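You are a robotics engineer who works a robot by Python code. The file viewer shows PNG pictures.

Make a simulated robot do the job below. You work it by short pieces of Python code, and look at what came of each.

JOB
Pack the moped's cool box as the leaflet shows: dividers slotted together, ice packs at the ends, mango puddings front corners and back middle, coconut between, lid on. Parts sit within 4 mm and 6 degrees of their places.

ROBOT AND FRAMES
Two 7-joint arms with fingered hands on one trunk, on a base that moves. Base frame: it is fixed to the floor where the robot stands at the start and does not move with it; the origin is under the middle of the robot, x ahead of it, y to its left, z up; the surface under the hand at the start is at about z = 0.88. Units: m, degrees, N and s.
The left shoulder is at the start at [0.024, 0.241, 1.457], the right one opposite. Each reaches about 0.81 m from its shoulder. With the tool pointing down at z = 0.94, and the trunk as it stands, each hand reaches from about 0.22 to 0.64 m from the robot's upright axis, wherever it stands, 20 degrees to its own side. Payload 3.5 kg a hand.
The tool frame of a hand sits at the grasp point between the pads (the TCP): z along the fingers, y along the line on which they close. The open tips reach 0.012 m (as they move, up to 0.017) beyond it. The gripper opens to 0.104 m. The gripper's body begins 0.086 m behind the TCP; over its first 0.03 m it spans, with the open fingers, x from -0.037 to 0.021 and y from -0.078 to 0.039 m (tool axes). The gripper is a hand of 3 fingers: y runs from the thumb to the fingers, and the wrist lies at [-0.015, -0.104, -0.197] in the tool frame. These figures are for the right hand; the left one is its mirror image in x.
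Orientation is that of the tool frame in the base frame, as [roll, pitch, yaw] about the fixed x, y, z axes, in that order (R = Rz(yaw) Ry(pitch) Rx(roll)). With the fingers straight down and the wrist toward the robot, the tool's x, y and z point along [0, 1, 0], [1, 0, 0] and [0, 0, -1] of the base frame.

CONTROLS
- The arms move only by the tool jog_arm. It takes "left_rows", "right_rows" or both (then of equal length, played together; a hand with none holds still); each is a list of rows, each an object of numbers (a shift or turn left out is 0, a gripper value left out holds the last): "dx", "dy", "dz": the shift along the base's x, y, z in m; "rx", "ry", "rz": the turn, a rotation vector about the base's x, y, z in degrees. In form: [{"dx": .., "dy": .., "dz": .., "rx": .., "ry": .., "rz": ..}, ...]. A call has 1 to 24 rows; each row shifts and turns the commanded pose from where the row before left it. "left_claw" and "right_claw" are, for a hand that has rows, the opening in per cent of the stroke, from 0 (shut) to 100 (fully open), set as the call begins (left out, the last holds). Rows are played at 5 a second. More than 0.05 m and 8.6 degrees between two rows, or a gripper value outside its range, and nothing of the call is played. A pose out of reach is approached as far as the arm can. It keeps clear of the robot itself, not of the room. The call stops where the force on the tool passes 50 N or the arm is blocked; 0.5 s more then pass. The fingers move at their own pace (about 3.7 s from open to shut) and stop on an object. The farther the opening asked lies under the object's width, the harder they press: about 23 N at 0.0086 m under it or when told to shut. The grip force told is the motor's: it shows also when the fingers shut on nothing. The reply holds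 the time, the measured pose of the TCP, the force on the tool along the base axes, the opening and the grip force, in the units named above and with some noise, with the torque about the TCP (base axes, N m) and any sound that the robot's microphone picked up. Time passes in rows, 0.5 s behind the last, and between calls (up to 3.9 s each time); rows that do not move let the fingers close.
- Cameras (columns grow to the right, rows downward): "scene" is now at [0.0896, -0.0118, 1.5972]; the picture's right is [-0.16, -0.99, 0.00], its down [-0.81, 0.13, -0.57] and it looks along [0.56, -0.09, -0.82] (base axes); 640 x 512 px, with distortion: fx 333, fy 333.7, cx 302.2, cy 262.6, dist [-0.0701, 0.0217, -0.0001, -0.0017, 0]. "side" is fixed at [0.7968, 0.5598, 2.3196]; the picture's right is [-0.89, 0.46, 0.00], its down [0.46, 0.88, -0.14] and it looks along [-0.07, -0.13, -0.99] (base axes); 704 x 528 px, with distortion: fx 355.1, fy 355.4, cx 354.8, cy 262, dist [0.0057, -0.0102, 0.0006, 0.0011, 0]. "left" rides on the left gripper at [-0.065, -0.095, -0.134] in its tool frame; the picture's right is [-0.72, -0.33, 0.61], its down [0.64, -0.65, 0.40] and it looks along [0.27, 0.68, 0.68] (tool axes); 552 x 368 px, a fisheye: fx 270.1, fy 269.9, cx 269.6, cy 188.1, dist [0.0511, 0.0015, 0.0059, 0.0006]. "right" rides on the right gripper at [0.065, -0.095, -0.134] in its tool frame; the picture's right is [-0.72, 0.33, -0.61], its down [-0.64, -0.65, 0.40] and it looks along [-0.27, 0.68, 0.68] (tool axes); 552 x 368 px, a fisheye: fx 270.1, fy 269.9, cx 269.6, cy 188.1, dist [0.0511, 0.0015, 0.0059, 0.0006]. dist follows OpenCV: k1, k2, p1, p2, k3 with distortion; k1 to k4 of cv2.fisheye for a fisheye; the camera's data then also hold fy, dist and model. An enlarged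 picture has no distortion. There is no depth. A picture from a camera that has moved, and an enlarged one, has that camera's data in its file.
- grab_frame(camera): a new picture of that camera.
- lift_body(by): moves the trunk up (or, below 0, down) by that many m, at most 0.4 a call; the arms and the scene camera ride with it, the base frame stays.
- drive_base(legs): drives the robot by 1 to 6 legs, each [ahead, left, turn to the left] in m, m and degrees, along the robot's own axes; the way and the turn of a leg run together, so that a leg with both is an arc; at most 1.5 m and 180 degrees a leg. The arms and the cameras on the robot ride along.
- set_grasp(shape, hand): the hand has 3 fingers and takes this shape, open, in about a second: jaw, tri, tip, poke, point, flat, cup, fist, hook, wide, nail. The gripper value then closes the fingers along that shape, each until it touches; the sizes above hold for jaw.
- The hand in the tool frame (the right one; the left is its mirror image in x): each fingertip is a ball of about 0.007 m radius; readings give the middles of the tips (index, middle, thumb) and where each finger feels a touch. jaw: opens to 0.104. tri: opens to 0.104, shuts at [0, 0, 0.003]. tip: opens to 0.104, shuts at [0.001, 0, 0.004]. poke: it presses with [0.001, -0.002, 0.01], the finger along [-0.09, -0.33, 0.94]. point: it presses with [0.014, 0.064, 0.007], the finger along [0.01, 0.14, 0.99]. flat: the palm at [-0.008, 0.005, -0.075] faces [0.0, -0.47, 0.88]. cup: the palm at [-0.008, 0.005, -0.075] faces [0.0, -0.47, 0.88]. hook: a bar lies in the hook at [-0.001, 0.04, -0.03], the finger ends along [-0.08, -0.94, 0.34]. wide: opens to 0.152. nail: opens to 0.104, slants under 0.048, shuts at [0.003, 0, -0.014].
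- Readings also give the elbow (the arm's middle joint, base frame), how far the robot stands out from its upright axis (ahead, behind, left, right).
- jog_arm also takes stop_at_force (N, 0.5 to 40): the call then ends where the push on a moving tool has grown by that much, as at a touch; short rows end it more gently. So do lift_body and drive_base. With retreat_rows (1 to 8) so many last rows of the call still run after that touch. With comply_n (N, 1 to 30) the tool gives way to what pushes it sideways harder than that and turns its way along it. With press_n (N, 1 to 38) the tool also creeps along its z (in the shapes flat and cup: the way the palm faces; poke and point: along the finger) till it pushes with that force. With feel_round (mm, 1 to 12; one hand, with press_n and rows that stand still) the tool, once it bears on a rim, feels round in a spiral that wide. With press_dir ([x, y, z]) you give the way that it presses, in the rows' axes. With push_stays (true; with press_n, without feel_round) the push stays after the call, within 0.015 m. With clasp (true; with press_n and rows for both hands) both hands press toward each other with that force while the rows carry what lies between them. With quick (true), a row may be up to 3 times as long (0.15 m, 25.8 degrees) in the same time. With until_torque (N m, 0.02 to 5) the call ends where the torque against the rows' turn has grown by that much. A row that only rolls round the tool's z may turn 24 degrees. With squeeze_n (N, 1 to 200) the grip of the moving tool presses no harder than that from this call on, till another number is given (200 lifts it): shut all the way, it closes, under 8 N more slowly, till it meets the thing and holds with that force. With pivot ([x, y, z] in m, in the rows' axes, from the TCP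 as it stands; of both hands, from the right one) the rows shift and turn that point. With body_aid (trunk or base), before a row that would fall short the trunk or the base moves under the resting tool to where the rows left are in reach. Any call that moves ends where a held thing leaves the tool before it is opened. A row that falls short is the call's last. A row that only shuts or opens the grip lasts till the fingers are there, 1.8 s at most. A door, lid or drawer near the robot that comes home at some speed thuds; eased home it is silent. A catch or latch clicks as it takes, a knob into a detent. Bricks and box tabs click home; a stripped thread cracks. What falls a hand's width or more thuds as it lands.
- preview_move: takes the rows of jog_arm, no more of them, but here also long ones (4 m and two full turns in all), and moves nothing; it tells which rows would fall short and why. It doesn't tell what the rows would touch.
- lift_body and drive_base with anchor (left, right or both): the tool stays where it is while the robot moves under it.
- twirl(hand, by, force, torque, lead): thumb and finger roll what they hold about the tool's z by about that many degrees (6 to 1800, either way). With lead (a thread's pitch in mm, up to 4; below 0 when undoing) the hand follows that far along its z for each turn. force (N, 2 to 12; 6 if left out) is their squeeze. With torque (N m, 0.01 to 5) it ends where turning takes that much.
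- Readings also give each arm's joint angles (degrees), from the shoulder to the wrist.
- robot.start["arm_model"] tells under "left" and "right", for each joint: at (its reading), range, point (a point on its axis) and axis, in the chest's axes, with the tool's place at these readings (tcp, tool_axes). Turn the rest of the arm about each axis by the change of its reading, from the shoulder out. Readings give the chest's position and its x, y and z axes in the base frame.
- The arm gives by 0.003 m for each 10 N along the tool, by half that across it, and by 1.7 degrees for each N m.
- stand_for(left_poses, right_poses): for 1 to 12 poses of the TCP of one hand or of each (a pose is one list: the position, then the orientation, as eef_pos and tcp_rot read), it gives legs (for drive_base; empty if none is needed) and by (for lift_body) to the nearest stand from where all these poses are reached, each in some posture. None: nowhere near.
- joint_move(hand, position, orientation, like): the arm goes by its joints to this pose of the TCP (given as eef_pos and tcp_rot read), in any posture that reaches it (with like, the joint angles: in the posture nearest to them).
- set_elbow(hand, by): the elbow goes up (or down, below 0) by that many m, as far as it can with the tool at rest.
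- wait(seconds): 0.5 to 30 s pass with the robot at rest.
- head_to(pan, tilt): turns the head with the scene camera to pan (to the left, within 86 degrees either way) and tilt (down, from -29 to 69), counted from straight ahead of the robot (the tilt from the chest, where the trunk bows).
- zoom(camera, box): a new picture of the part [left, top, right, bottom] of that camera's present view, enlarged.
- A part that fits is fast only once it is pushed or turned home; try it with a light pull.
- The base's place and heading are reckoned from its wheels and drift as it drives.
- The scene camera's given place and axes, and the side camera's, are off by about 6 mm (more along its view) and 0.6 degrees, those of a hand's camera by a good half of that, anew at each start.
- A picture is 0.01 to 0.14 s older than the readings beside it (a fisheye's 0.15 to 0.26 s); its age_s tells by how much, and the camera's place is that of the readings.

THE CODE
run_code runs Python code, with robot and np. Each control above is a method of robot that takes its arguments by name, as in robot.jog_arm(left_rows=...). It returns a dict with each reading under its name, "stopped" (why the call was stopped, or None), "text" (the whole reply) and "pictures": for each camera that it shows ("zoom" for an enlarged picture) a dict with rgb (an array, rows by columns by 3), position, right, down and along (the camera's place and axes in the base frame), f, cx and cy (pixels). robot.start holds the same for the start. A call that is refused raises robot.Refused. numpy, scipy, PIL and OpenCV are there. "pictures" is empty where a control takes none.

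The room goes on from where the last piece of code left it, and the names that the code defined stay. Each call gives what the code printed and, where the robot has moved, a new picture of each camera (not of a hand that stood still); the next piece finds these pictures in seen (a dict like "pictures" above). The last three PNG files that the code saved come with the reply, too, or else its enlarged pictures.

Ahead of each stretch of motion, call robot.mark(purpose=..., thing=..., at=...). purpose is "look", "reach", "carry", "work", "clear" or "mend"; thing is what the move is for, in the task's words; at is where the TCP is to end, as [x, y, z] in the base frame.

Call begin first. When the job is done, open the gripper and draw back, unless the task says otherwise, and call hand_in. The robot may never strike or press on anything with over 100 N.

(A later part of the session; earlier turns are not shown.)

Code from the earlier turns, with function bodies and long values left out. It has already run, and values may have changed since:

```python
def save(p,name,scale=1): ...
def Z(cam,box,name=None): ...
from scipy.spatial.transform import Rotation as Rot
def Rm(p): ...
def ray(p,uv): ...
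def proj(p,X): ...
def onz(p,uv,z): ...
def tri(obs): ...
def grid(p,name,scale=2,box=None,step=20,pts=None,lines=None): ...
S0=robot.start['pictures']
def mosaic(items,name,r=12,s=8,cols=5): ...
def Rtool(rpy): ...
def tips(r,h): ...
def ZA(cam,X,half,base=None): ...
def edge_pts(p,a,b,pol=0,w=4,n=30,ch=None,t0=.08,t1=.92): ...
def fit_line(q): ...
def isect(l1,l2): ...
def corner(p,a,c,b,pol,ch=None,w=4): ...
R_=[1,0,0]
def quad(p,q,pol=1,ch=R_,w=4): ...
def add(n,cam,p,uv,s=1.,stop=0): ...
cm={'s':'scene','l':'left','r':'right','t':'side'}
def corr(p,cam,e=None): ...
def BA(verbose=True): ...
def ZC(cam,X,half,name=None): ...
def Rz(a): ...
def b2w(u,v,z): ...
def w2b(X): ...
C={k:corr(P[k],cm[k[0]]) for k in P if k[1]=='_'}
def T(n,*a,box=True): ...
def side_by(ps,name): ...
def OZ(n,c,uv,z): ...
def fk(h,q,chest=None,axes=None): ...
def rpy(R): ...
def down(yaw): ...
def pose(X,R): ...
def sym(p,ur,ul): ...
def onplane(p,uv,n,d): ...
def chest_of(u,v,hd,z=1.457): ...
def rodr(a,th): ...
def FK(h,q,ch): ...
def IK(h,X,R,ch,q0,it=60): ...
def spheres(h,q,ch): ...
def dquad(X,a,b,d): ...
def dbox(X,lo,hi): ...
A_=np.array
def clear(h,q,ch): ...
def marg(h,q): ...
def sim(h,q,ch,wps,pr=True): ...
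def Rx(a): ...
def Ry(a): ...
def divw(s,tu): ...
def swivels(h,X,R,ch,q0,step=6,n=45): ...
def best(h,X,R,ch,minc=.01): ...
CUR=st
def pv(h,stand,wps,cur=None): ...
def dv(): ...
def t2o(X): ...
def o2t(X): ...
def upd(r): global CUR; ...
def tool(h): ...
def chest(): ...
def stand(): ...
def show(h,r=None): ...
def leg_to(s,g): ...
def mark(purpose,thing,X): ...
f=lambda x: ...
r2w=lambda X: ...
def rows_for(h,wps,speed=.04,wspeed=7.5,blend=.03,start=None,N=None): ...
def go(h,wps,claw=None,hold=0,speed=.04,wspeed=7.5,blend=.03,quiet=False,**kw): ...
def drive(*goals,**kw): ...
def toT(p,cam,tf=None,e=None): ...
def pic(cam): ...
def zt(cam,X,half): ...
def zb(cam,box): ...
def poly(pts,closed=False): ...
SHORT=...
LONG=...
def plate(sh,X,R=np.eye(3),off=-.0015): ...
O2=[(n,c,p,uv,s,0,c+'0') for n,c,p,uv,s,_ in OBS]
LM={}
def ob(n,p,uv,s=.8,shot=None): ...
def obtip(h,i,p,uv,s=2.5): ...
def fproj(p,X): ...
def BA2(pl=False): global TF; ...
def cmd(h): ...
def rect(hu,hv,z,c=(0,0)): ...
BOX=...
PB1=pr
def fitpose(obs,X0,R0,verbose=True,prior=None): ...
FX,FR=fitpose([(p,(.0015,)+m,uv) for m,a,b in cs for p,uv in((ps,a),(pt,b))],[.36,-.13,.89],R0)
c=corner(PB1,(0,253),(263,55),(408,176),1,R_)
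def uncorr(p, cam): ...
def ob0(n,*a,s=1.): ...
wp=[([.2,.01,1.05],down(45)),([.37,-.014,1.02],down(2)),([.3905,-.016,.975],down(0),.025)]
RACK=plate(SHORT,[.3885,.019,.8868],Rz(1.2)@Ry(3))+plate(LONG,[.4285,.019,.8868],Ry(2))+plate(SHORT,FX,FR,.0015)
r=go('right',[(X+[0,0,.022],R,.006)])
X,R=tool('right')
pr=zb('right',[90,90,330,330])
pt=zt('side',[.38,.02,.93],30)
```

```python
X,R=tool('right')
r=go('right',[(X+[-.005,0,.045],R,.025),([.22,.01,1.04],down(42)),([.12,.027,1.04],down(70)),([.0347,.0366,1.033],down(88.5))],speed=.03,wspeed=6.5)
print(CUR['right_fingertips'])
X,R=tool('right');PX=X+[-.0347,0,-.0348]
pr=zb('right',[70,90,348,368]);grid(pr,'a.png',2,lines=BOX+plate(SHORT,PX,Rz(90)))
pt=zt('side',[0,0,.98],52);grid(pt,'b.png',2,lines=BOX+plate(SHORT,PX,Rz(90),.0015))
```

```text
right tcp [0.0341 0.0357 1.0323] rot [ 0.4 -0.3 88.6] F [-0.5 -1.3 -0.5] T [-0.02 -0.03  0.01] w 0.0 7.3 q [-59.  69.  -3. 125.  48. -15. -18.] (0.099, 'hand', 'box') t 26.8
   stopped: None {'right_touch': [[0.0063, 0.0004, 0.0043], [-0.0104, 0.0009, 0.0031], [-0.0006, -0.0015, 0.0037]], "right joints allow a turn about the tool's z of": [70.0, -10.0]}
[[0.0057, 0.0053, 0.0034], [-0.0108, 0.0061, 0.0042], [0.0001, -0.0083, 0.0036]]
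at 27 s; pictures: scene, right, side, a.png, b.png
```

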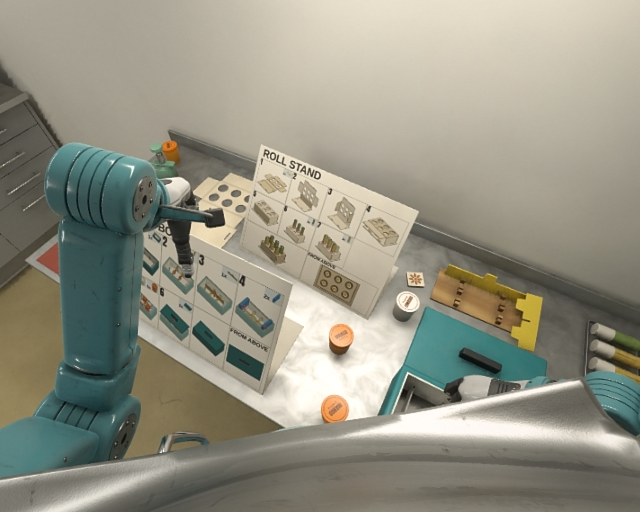

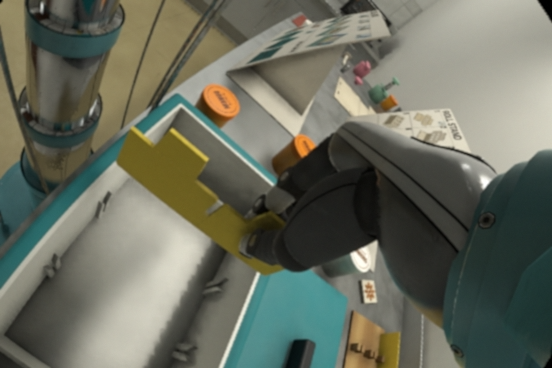

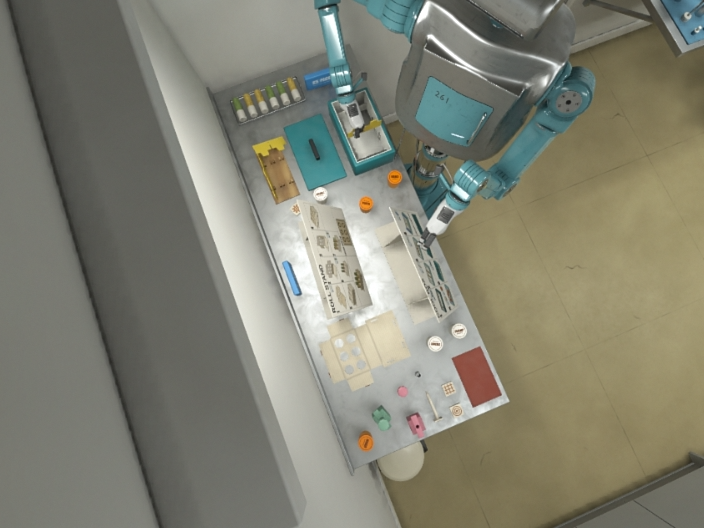

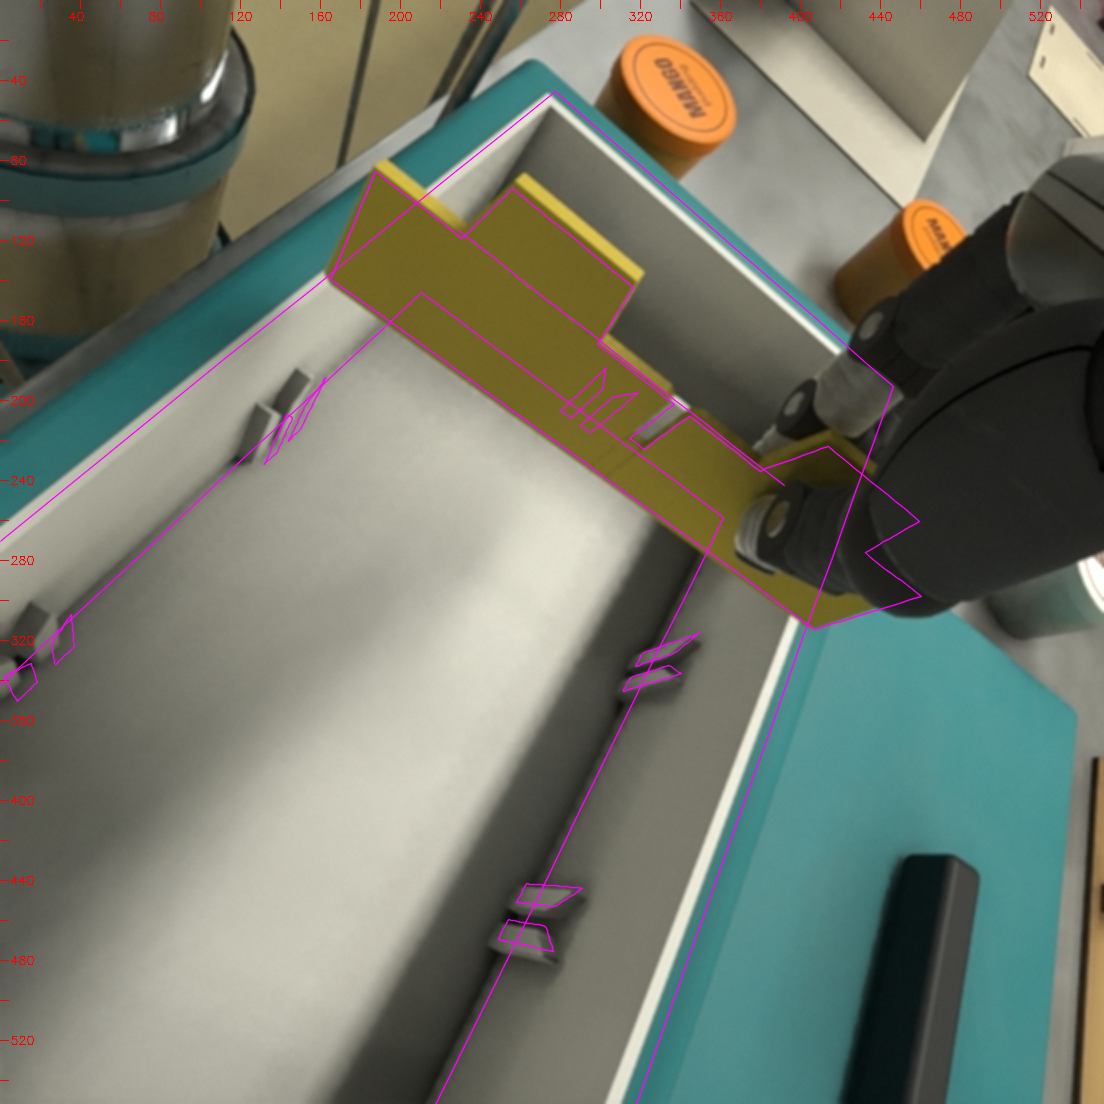

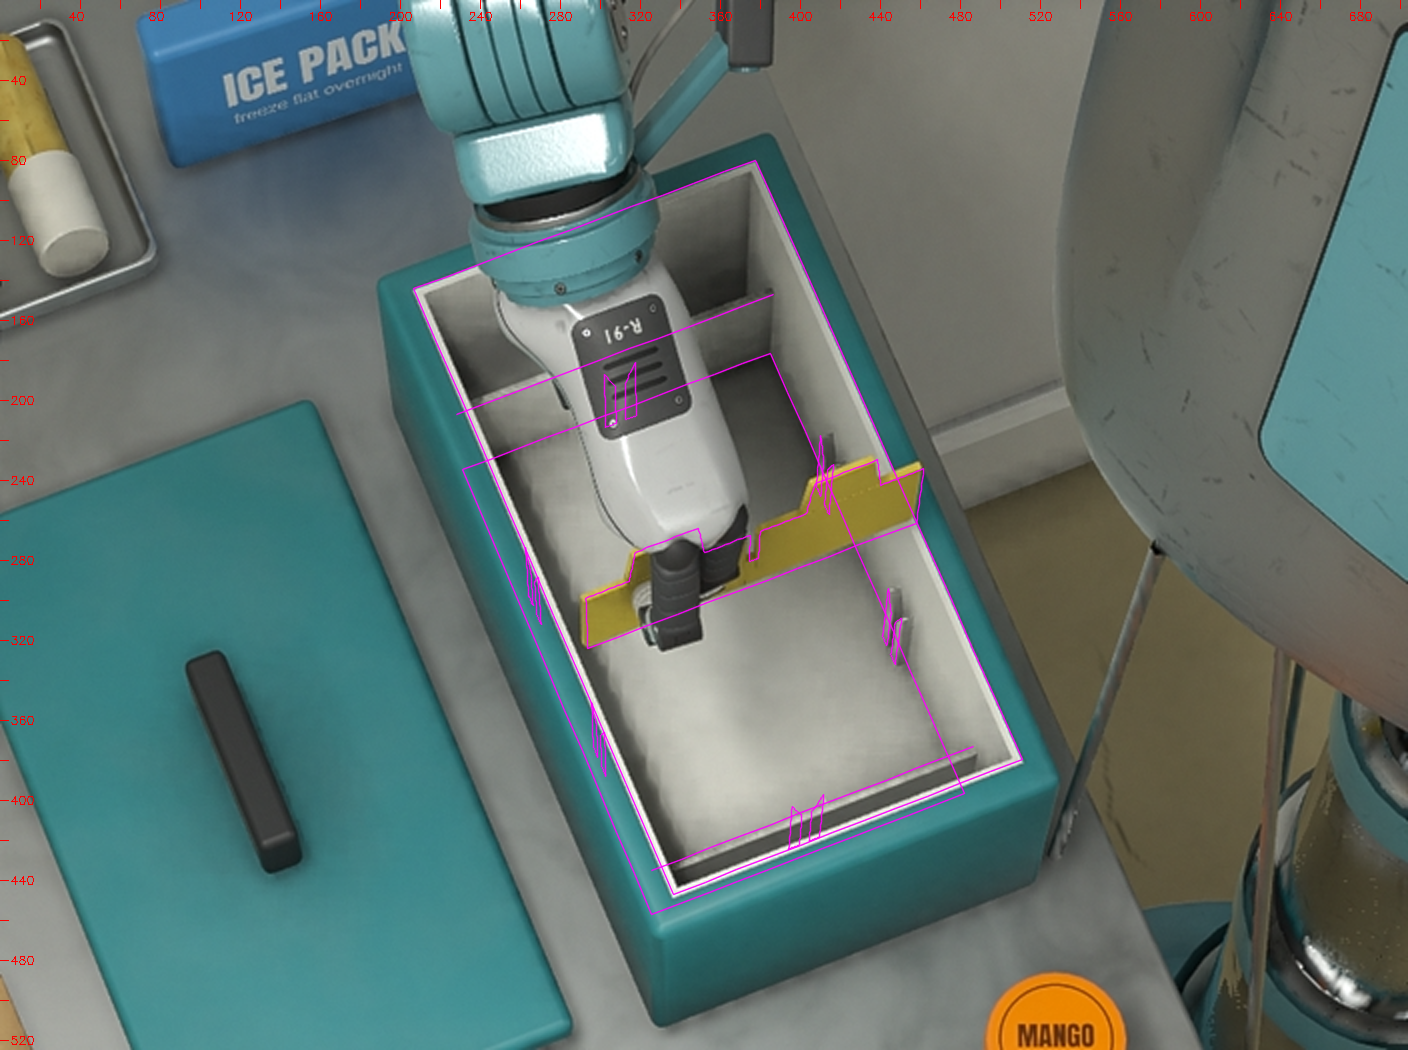

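```python
obs=[(pr,(-.0015,.07,.04),(186,84)),(pr,(-.0015,.0494,.06),(256.5,91.5)),(pr,(-.0015,.0238,.06),(317,141.5)),(pr,(-.0015,.07,.002),(162.5,135)),(pr,(-.0015,-.068,0),(401,311.5)),(pr,(-.0015,-.0238,.06),(415,221)),(pr,(-.0015,.002,.0),(290,233)),
(pt,(.0015,.07,.04),(461,233.5)),(pt,(.0015,-.07,.04),(291,299.5)),(pt,(.0015,-.069,.001),(292.5,323)),(pt,(.0015,.069,.001),(457,261)),(pt,(.0015,.0494,.06),(438,230.5)),(pt,(.0015,-.0494,.06),(316,277))]
HX,HR=fitpose(obs,PX,Rz(90));print(Rot.from_matrix(HR@Rz(-90)).as_euler('xyz',degrees=True))
print({k:LM[k] for k in('BL','BR','FL','FR','g2ob','g4ob')})
def tcp_for(h,HX,HR,TX,TR):
    X,R=tool(h);D=TR@HR.T;return A_(TX)+D@(X-HX),D@R
print(tcp_for('right',HX,HR,[0,.0366,.896],Rz(90)))
```

```text
pose [-0.0015  0.0351  0.9973] res [ 1.  -0.6  0.3  0.5 -0.1  0.3  0.4  0.8  0.4  0.7 -1.9  0.5  2.9  0.4  1.  -0.1  2.2  0.2  3.  -0.3  0.3 -1.9  0.7 -0.7  1.9  0.2]
[-1.2532  0.7514  0.1906]
{'BL': array([0.075 , 0.139 , 0.9819]), 'BR': array([ 0.075 , -0.1392,  0.9825]), 'FL': array([-0.0746,  0.1391,  0.9827]), 'FR': array([-0.0747, -0.139 ,  0.9832]), 'g2ob': array([0.0667, 0.0286, 0.8941]), 'g4ob': array([ 0.067 , -0.0444,  0.8936])}
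(array([0.0351, 0.0363, 0.9315]), array([[-0.9996,  0.0274,  0.0063],
       [ 0.0276,  0.9992,  0.0273],
       [-0.0055,  0.0275, -0.9996]]))
at 27 s; pictures: none, as the robot has not moved
```

```python
X,R=tool('right');R2=Rx(1.0)@Ry(-.4)@R
r=go('right',[([.0341,.0362,1.022],R2,.005),([.0341,.0362,.976],R2,.005)],stop_at_force=3)
X,R=tool('right');PX=X+[-.0347,0,-.0348]
pr=zb('right',[70,90,348,368]);grid(pr,'a.png',2,lines=plate(SHORT,PX,Rz(90)))
pt=zt('side',[0,0.03,.96],32);grid(pt,'b.png',2,lines=plate(SHORT,PX,Rz(90),.0015))
```

```text
right tcp [0.0342 0.0395 0.9763] rot [-0.2 -1.1 88.6] F [ 0.   0.  -0.8] T [-0.    0.01 -0.01] w 0.0 7.2 q [-39.  66. -25. 113.  51.  -9. -26.] (0.041, 'hand', 'box') t 29.7
   stopped: None {'right_touch': [[0.0056, 0.0003, 0.0045], [-0.0107, 0.0007, 0.0031], [0.0001, -0.0032, 0.0028]], "right joints allow a turn about the tool's z of": [70.0, 0.0]}
at 30 s; pictures: scene, right, side, a.png, b.png
```

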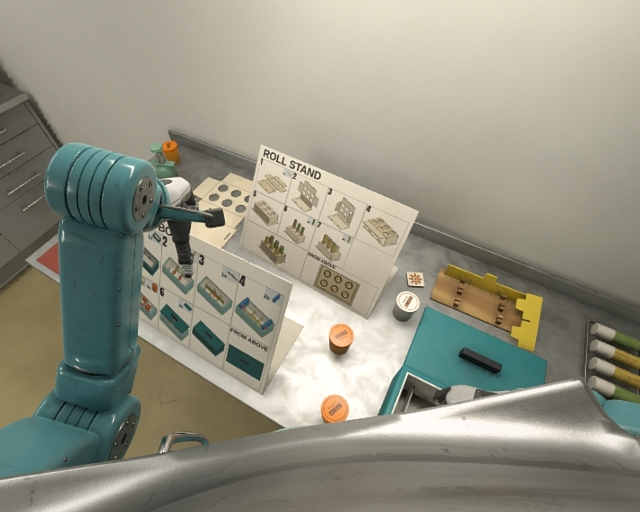

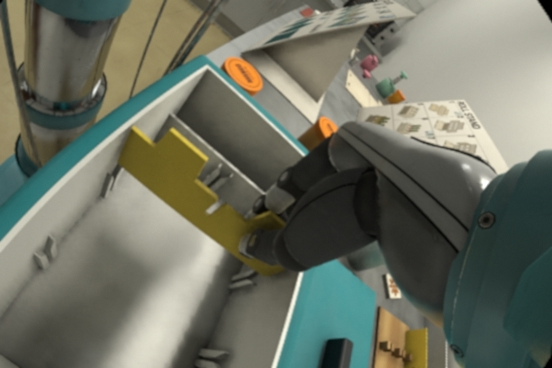

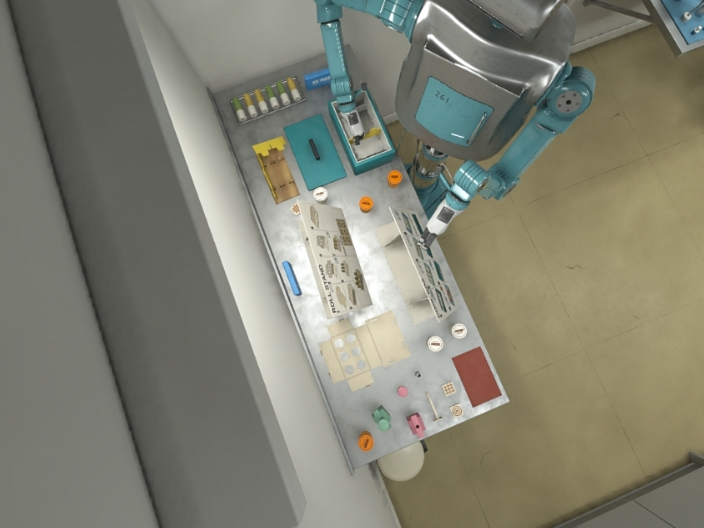

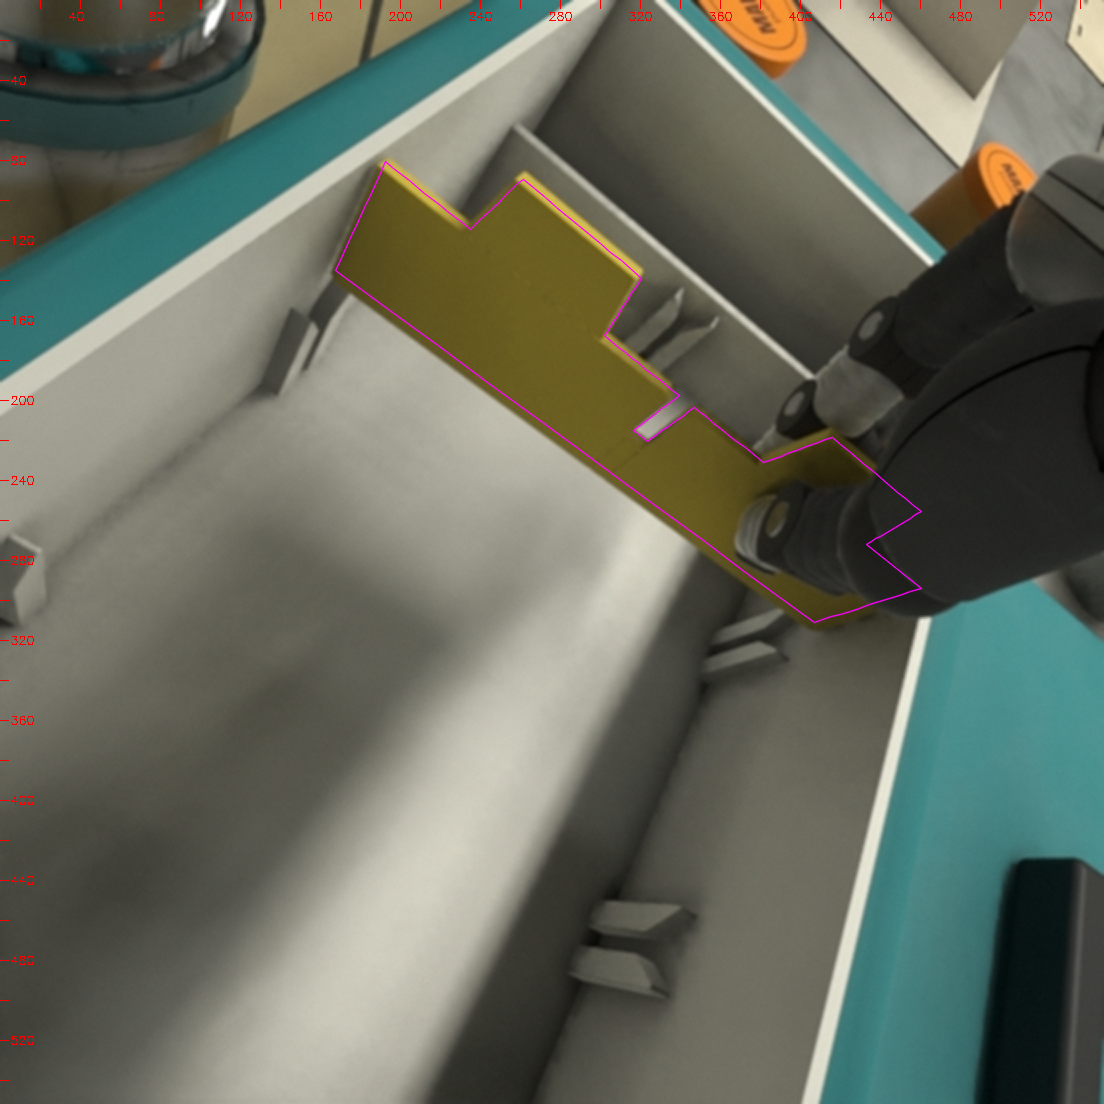

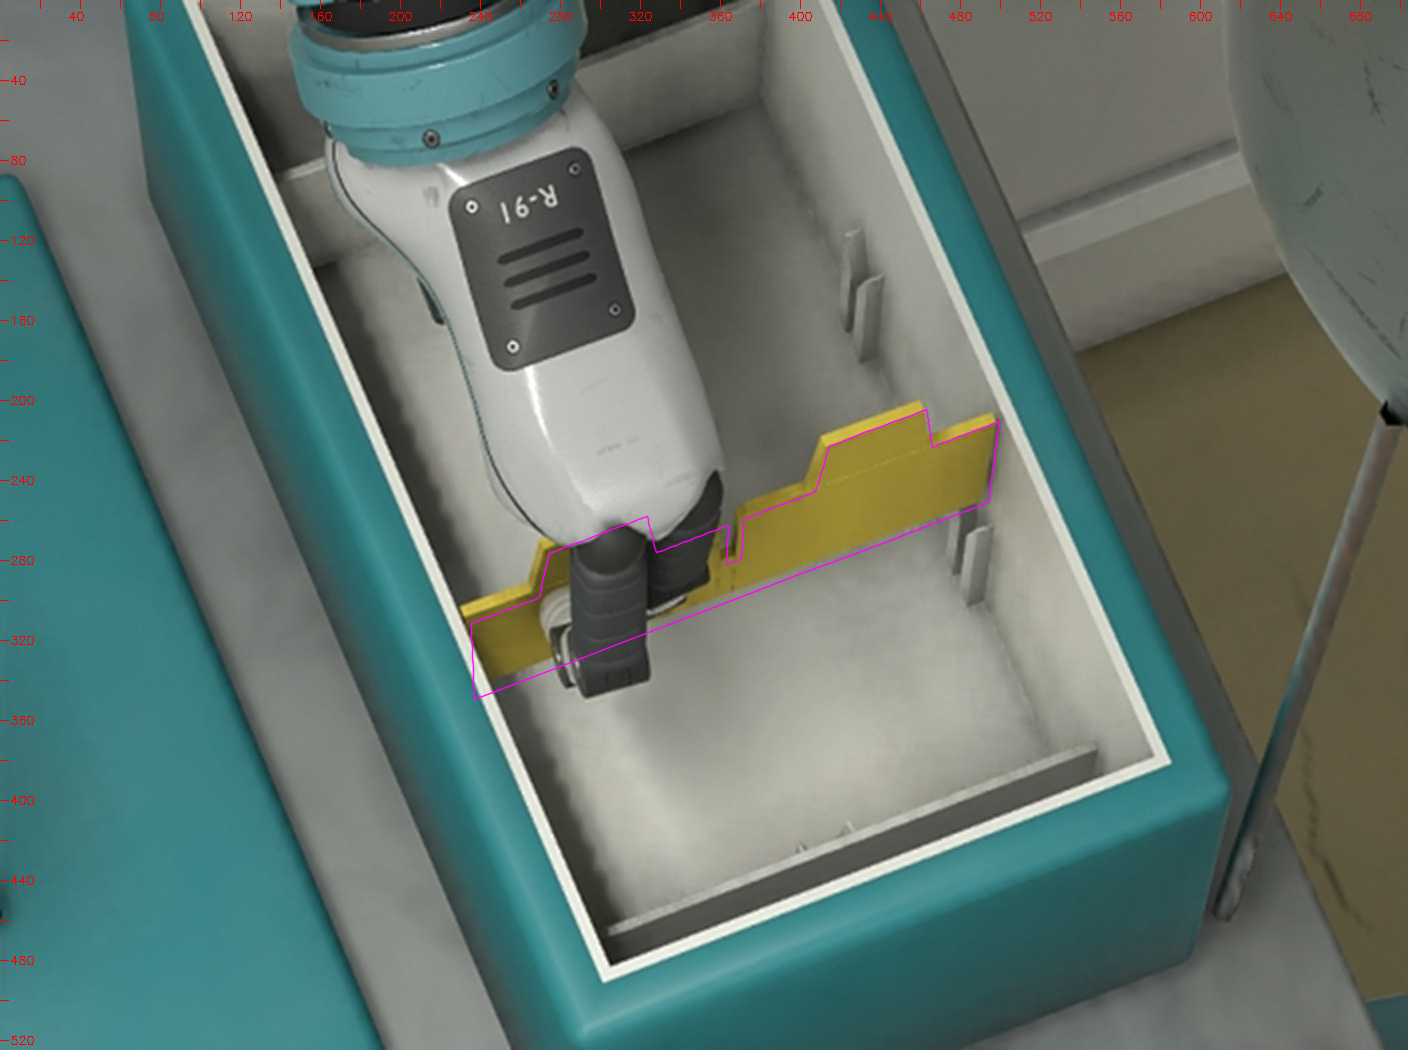

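```python
X,R=tool('right');R2=Rx(.8)@Ry(.5)@Rz(.3)@R
r=go('right',[([.034,.038,.964],R2,.004),([.034,.038,.9305],R2,.005)],stop_at_force=4)
print(CUR['right_fingertips'])
D1=plate(SHORT,[0,.0366,.895],Rz(90))
pr=zb('right',[70,90,348,368]);grid(pr,'a.png',2,lines=D1)
pt=zt('side',[0,0.03,.96],32);grid(pt,'b.png',2,lines=plate(SHORT,[0,.0366,.895],Rz(90),.0015))
```

```text
right tcp [0.0333 0.0372 0.9319] rot [ 0.4 -2.1 89.1] F [-0.7  0.6 -1.1] T [ 0.05 -0.06  0.03] w 0.0 7.7 q [-19.  66. -52. 101.  57.   1. -29.] (-0.005, 'hand', 'box') t 32.5
   stopped: None {'right_touch': [[0.006, -0.0005, 0.0034], [-0.0112, 0.0009, 0.0027], [-0.0003, -0.0031, 0.0029]], "right joints allow a turn about the tool's z of": [0.0, 0.0]}
[[0.0057, 0.0053, 0.0034], [-0.0108, 0.0061, 0.0042], [0.0001, -0.0083, 0.0036]]
at 32 s; pictures: scene, right, side, a.png, b.png
```

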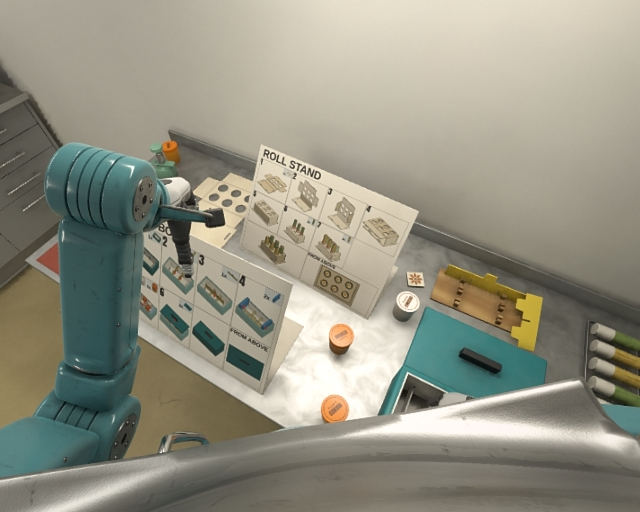

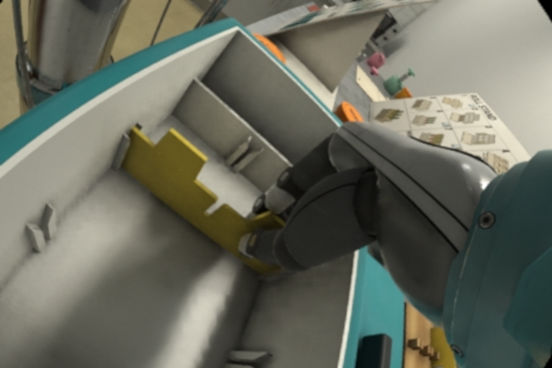

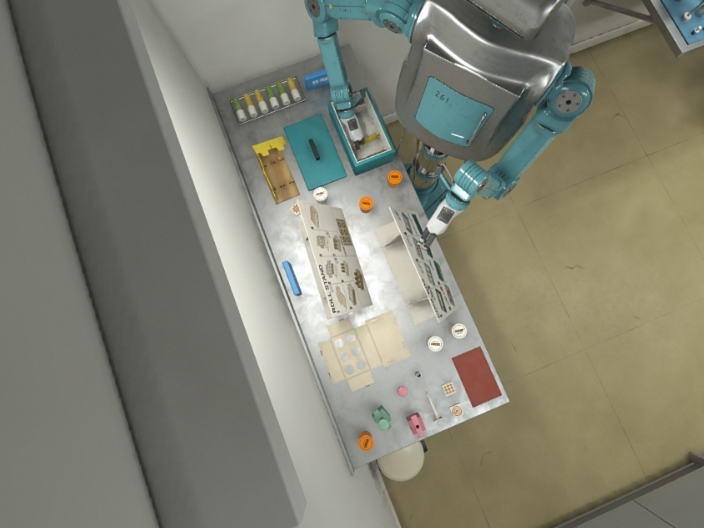

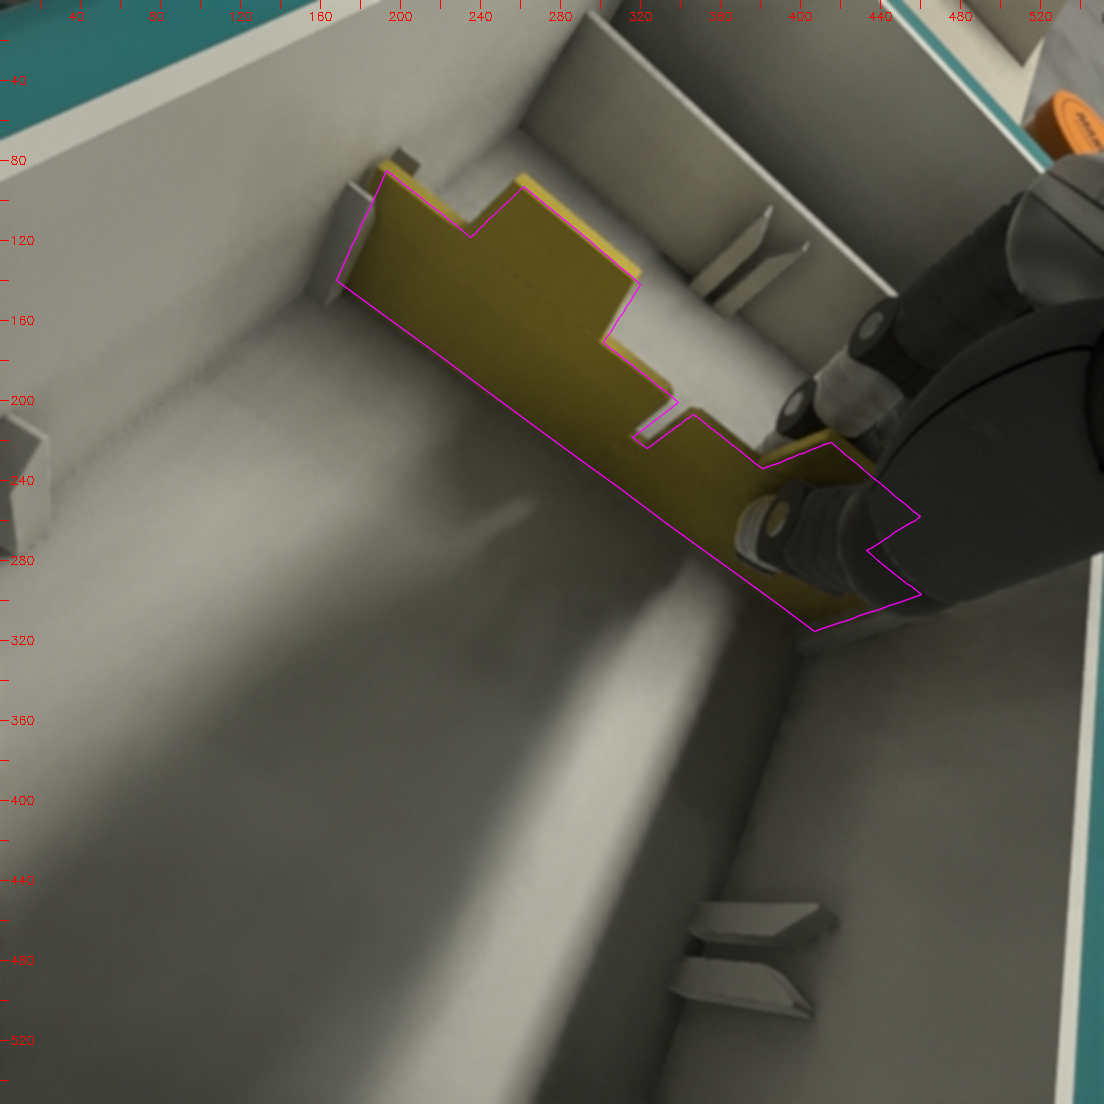

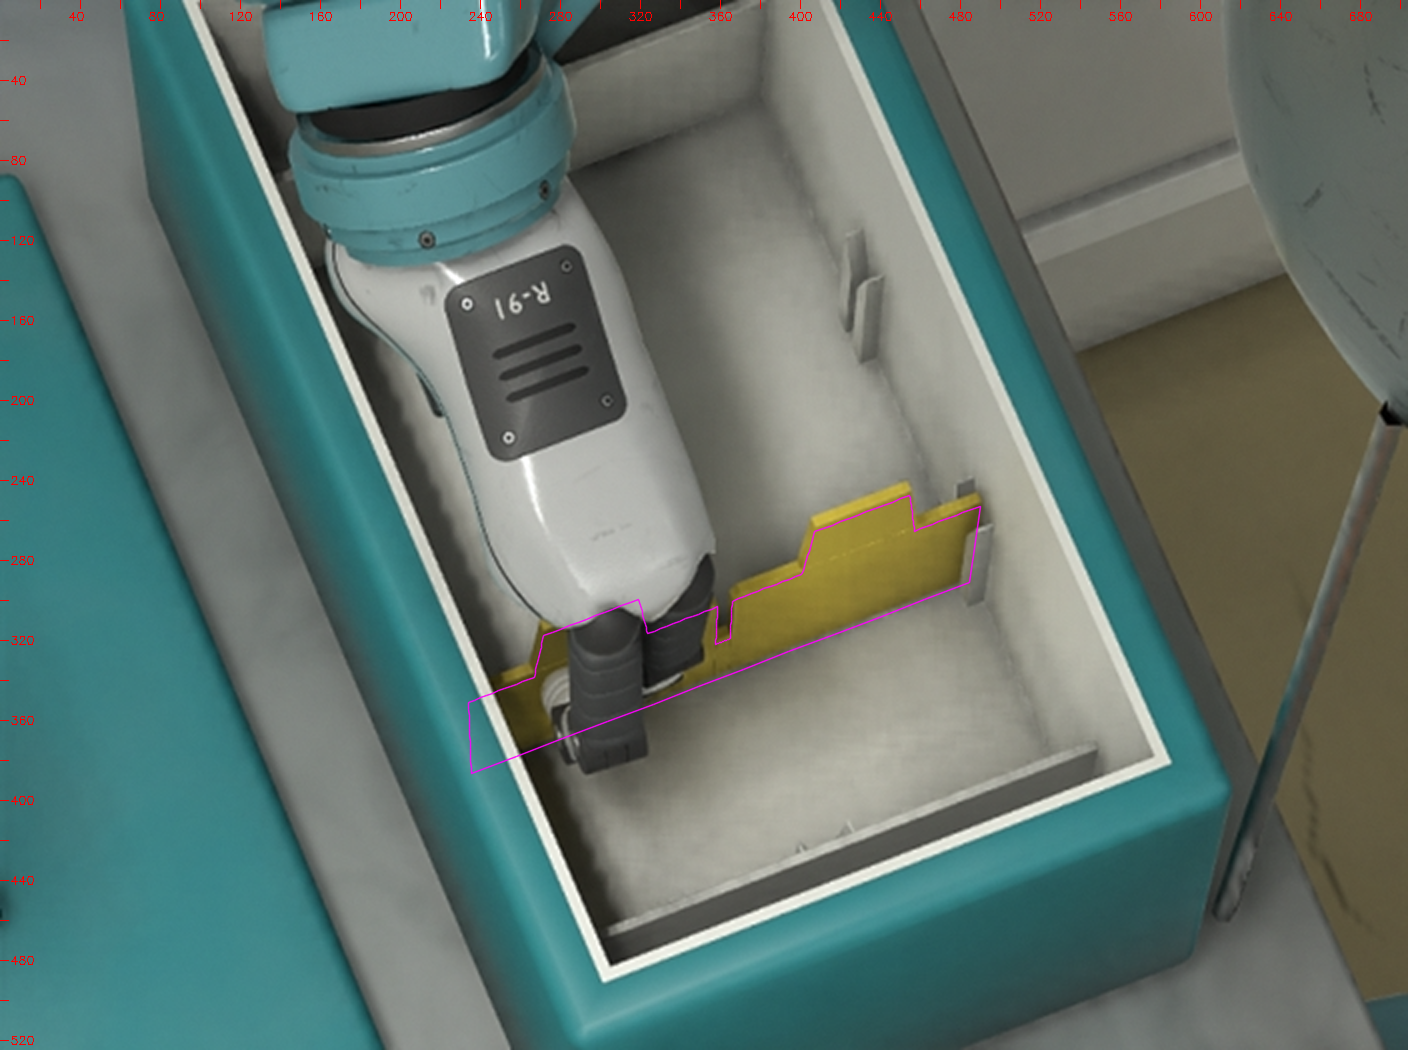

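```python
mark('clear','second short divider',[.034,.037,1.02])
X,R=tool('right')
r=go('right',[(X,R)],claw=24,hold=1,quiet=True)
r=go('right',[(X+[0,0,.04],R,.015),([.036,.036,1.02],down(90),.025)])
print(CUR['right_fingertips'],o2t(CUR['right_elbow']))
pr=zb('right',[190,130,370,310]);grid(pr,'a.png',2,pts=proj(pr,[o2t(t) for t in tips(CUR,'right')]))
pt=zt('side',[0,0.03,.99],32);grid(pt,'b.png',2,lines=plate(SHORT,[0,.0366,.895],Rz(90),.0015),pts=proj(pt,[o2t(t) for t in tips(CUR,'right')]))
```

```text
right tcp [0.0353 0.0358 1.0201] rot [-0.   0.1 89.7] F [0.5 0.3 0.1] T [-0.02 -0.01  0.02] w 0.0239 0.1 q [-53.  70. -10. 122.  47. -14. -19.] (0.085, 'hand', 'box') t 35.6
   stopped: None {"right joints allow a turn about the tool's z of": [70.0, -10.0]}
[[0.0059, 0.0195, 0.0036], [-0.0105, 0.0189, 0.0033], [-0.0008, -0.02, 0.0032]] [ 0.0094 -0.2645  1.4135]
at 36 s; pictures: scene, right, side, a.png, b.png
```

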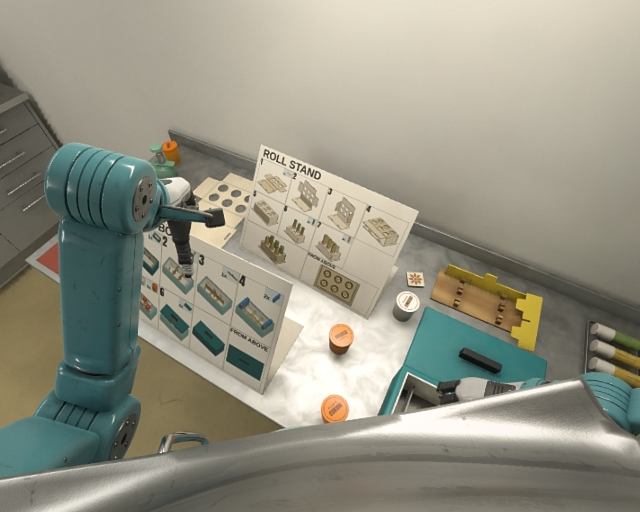

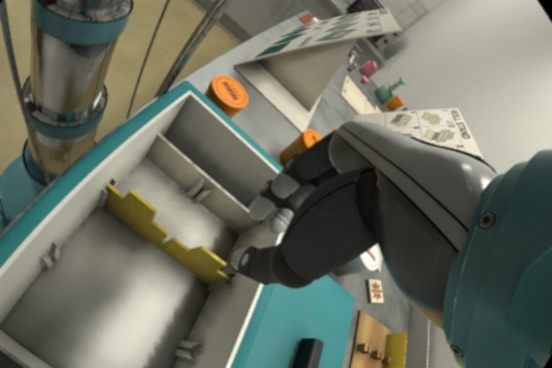

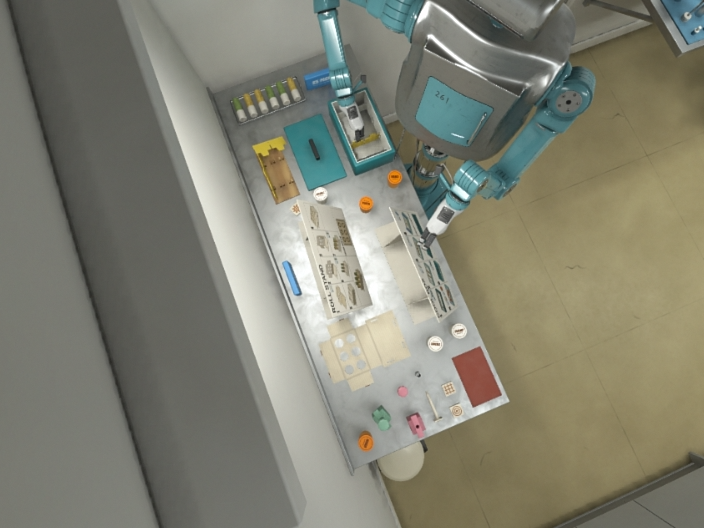

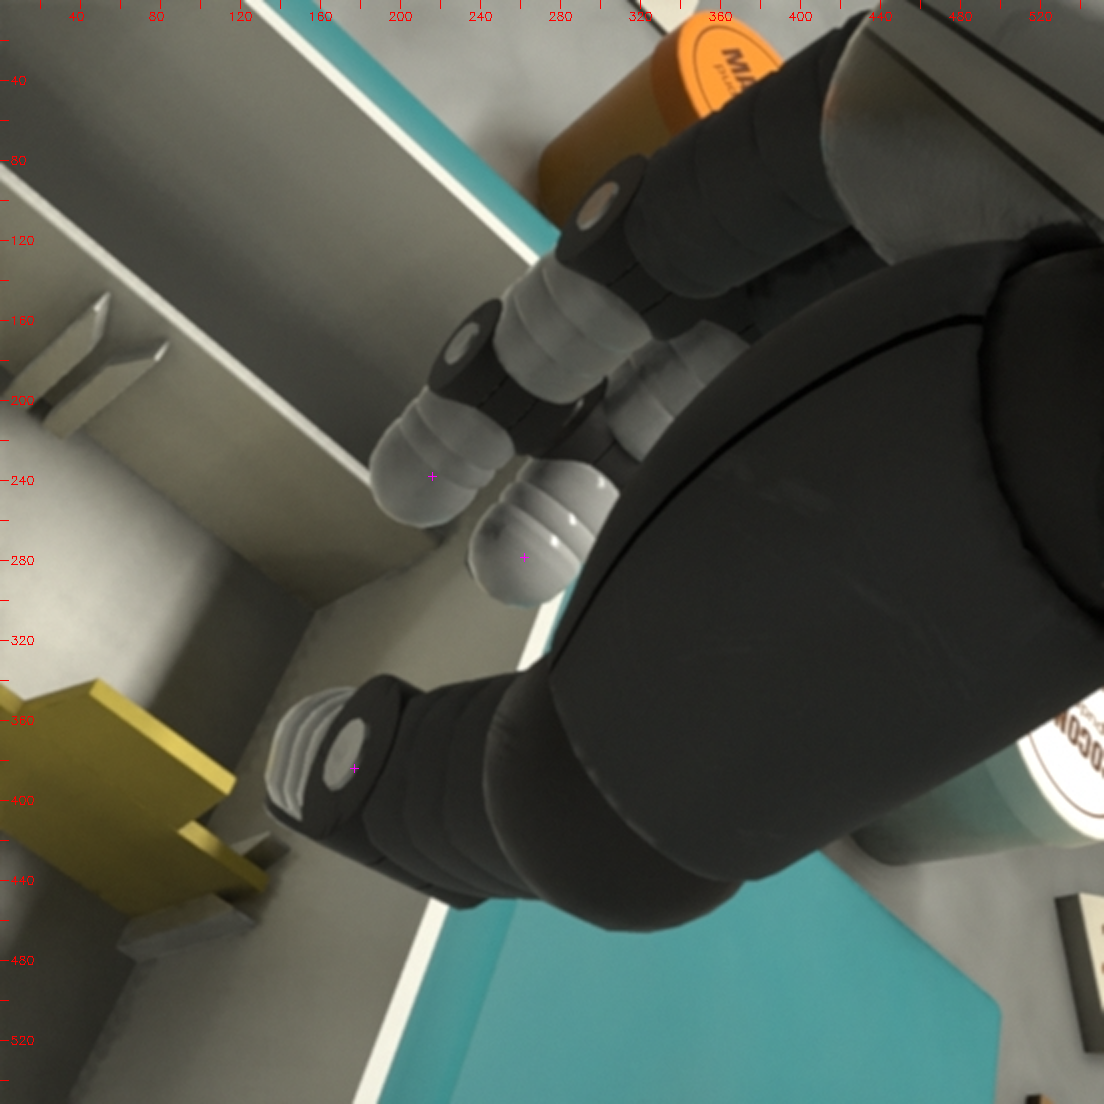

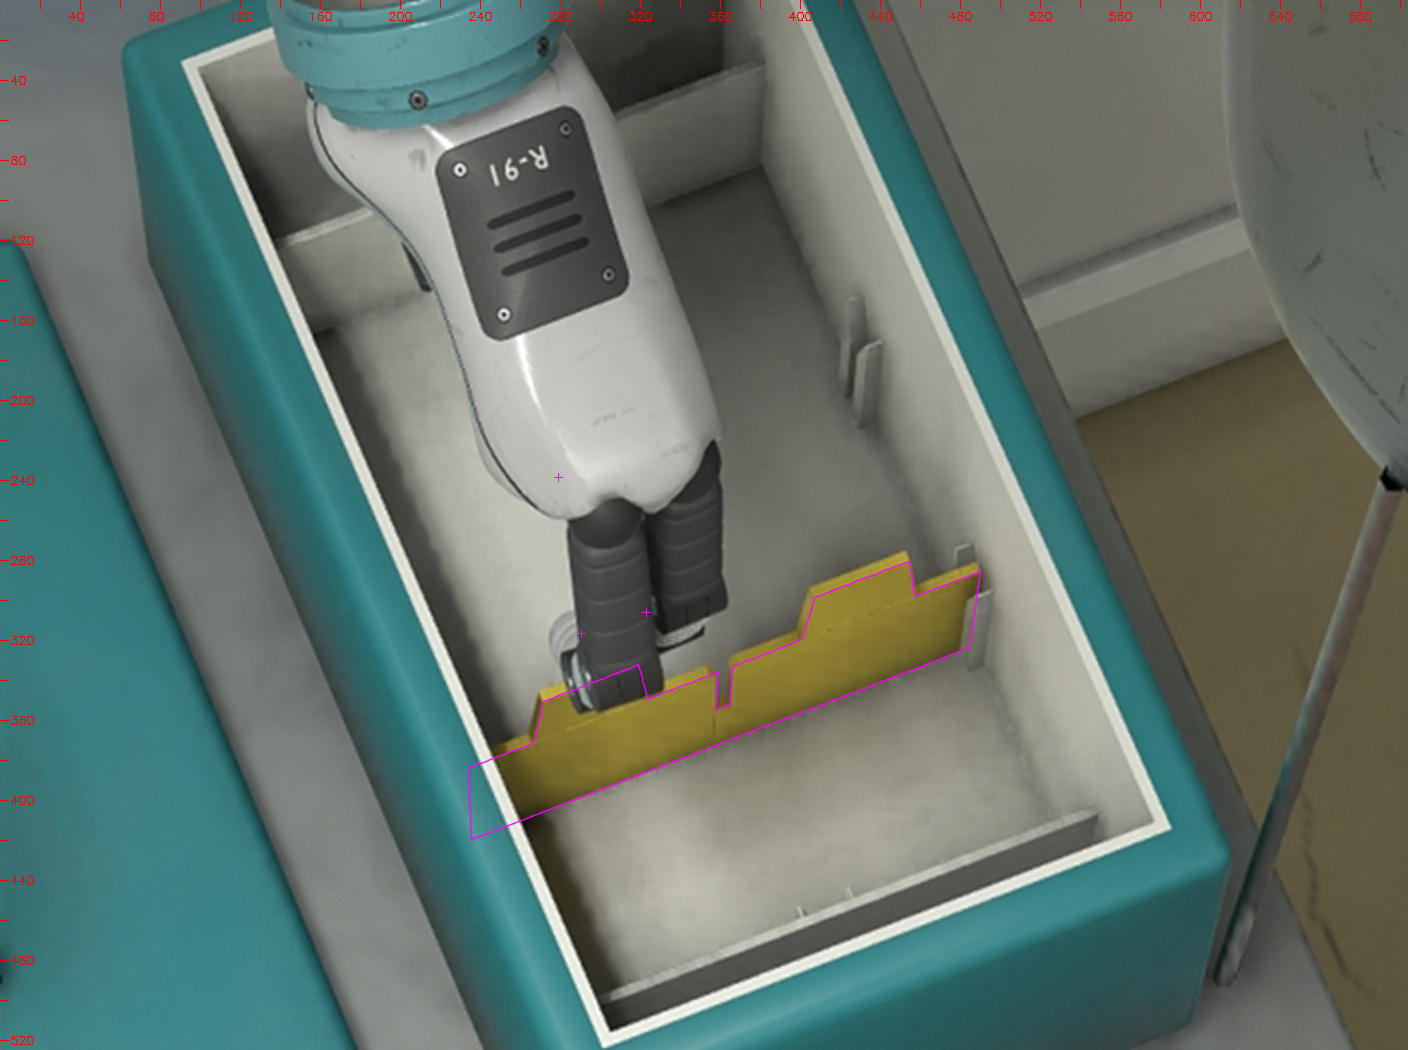

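```python
X,R=tool('right')
for n,uv,xs in[('DIP',(231,171.5),(.014,.016)),('PIP',(298,102.5),(.016,.019)),('IP',(172,377),(.008,.011))]:
    for x in xs: print(n,R.T@(onplane(pr,uv,R[:,0],X@R[:,0]+x)-X))
pt=zt('side',[.38,-.07,.9],28);ps=zt('scene',[.38,-.07,.9],40)
RACK=plate(LONG,[.4285,.019,.8868],Ry(2))+plate(SHORT,FX,FR,.0015)
grid(pt,'a.png',2,lines=RACK);grid(ps,'b.png',2,lines=RACK)
```

```text
DIP [ 0.014   0.0315 -0.0056]
DIP [ 0.016   0.0263 -0.0107]
PIP [ 0.016   0.0401 -0.0294]
PIP [ 0.019   0.0315 -0.0359]
IP [ 0.008  -0.0283 -0.0121]
IP [ 0.011  -0.0321 -0.0187]
at 36 s; pictures: a.png, b.png
```

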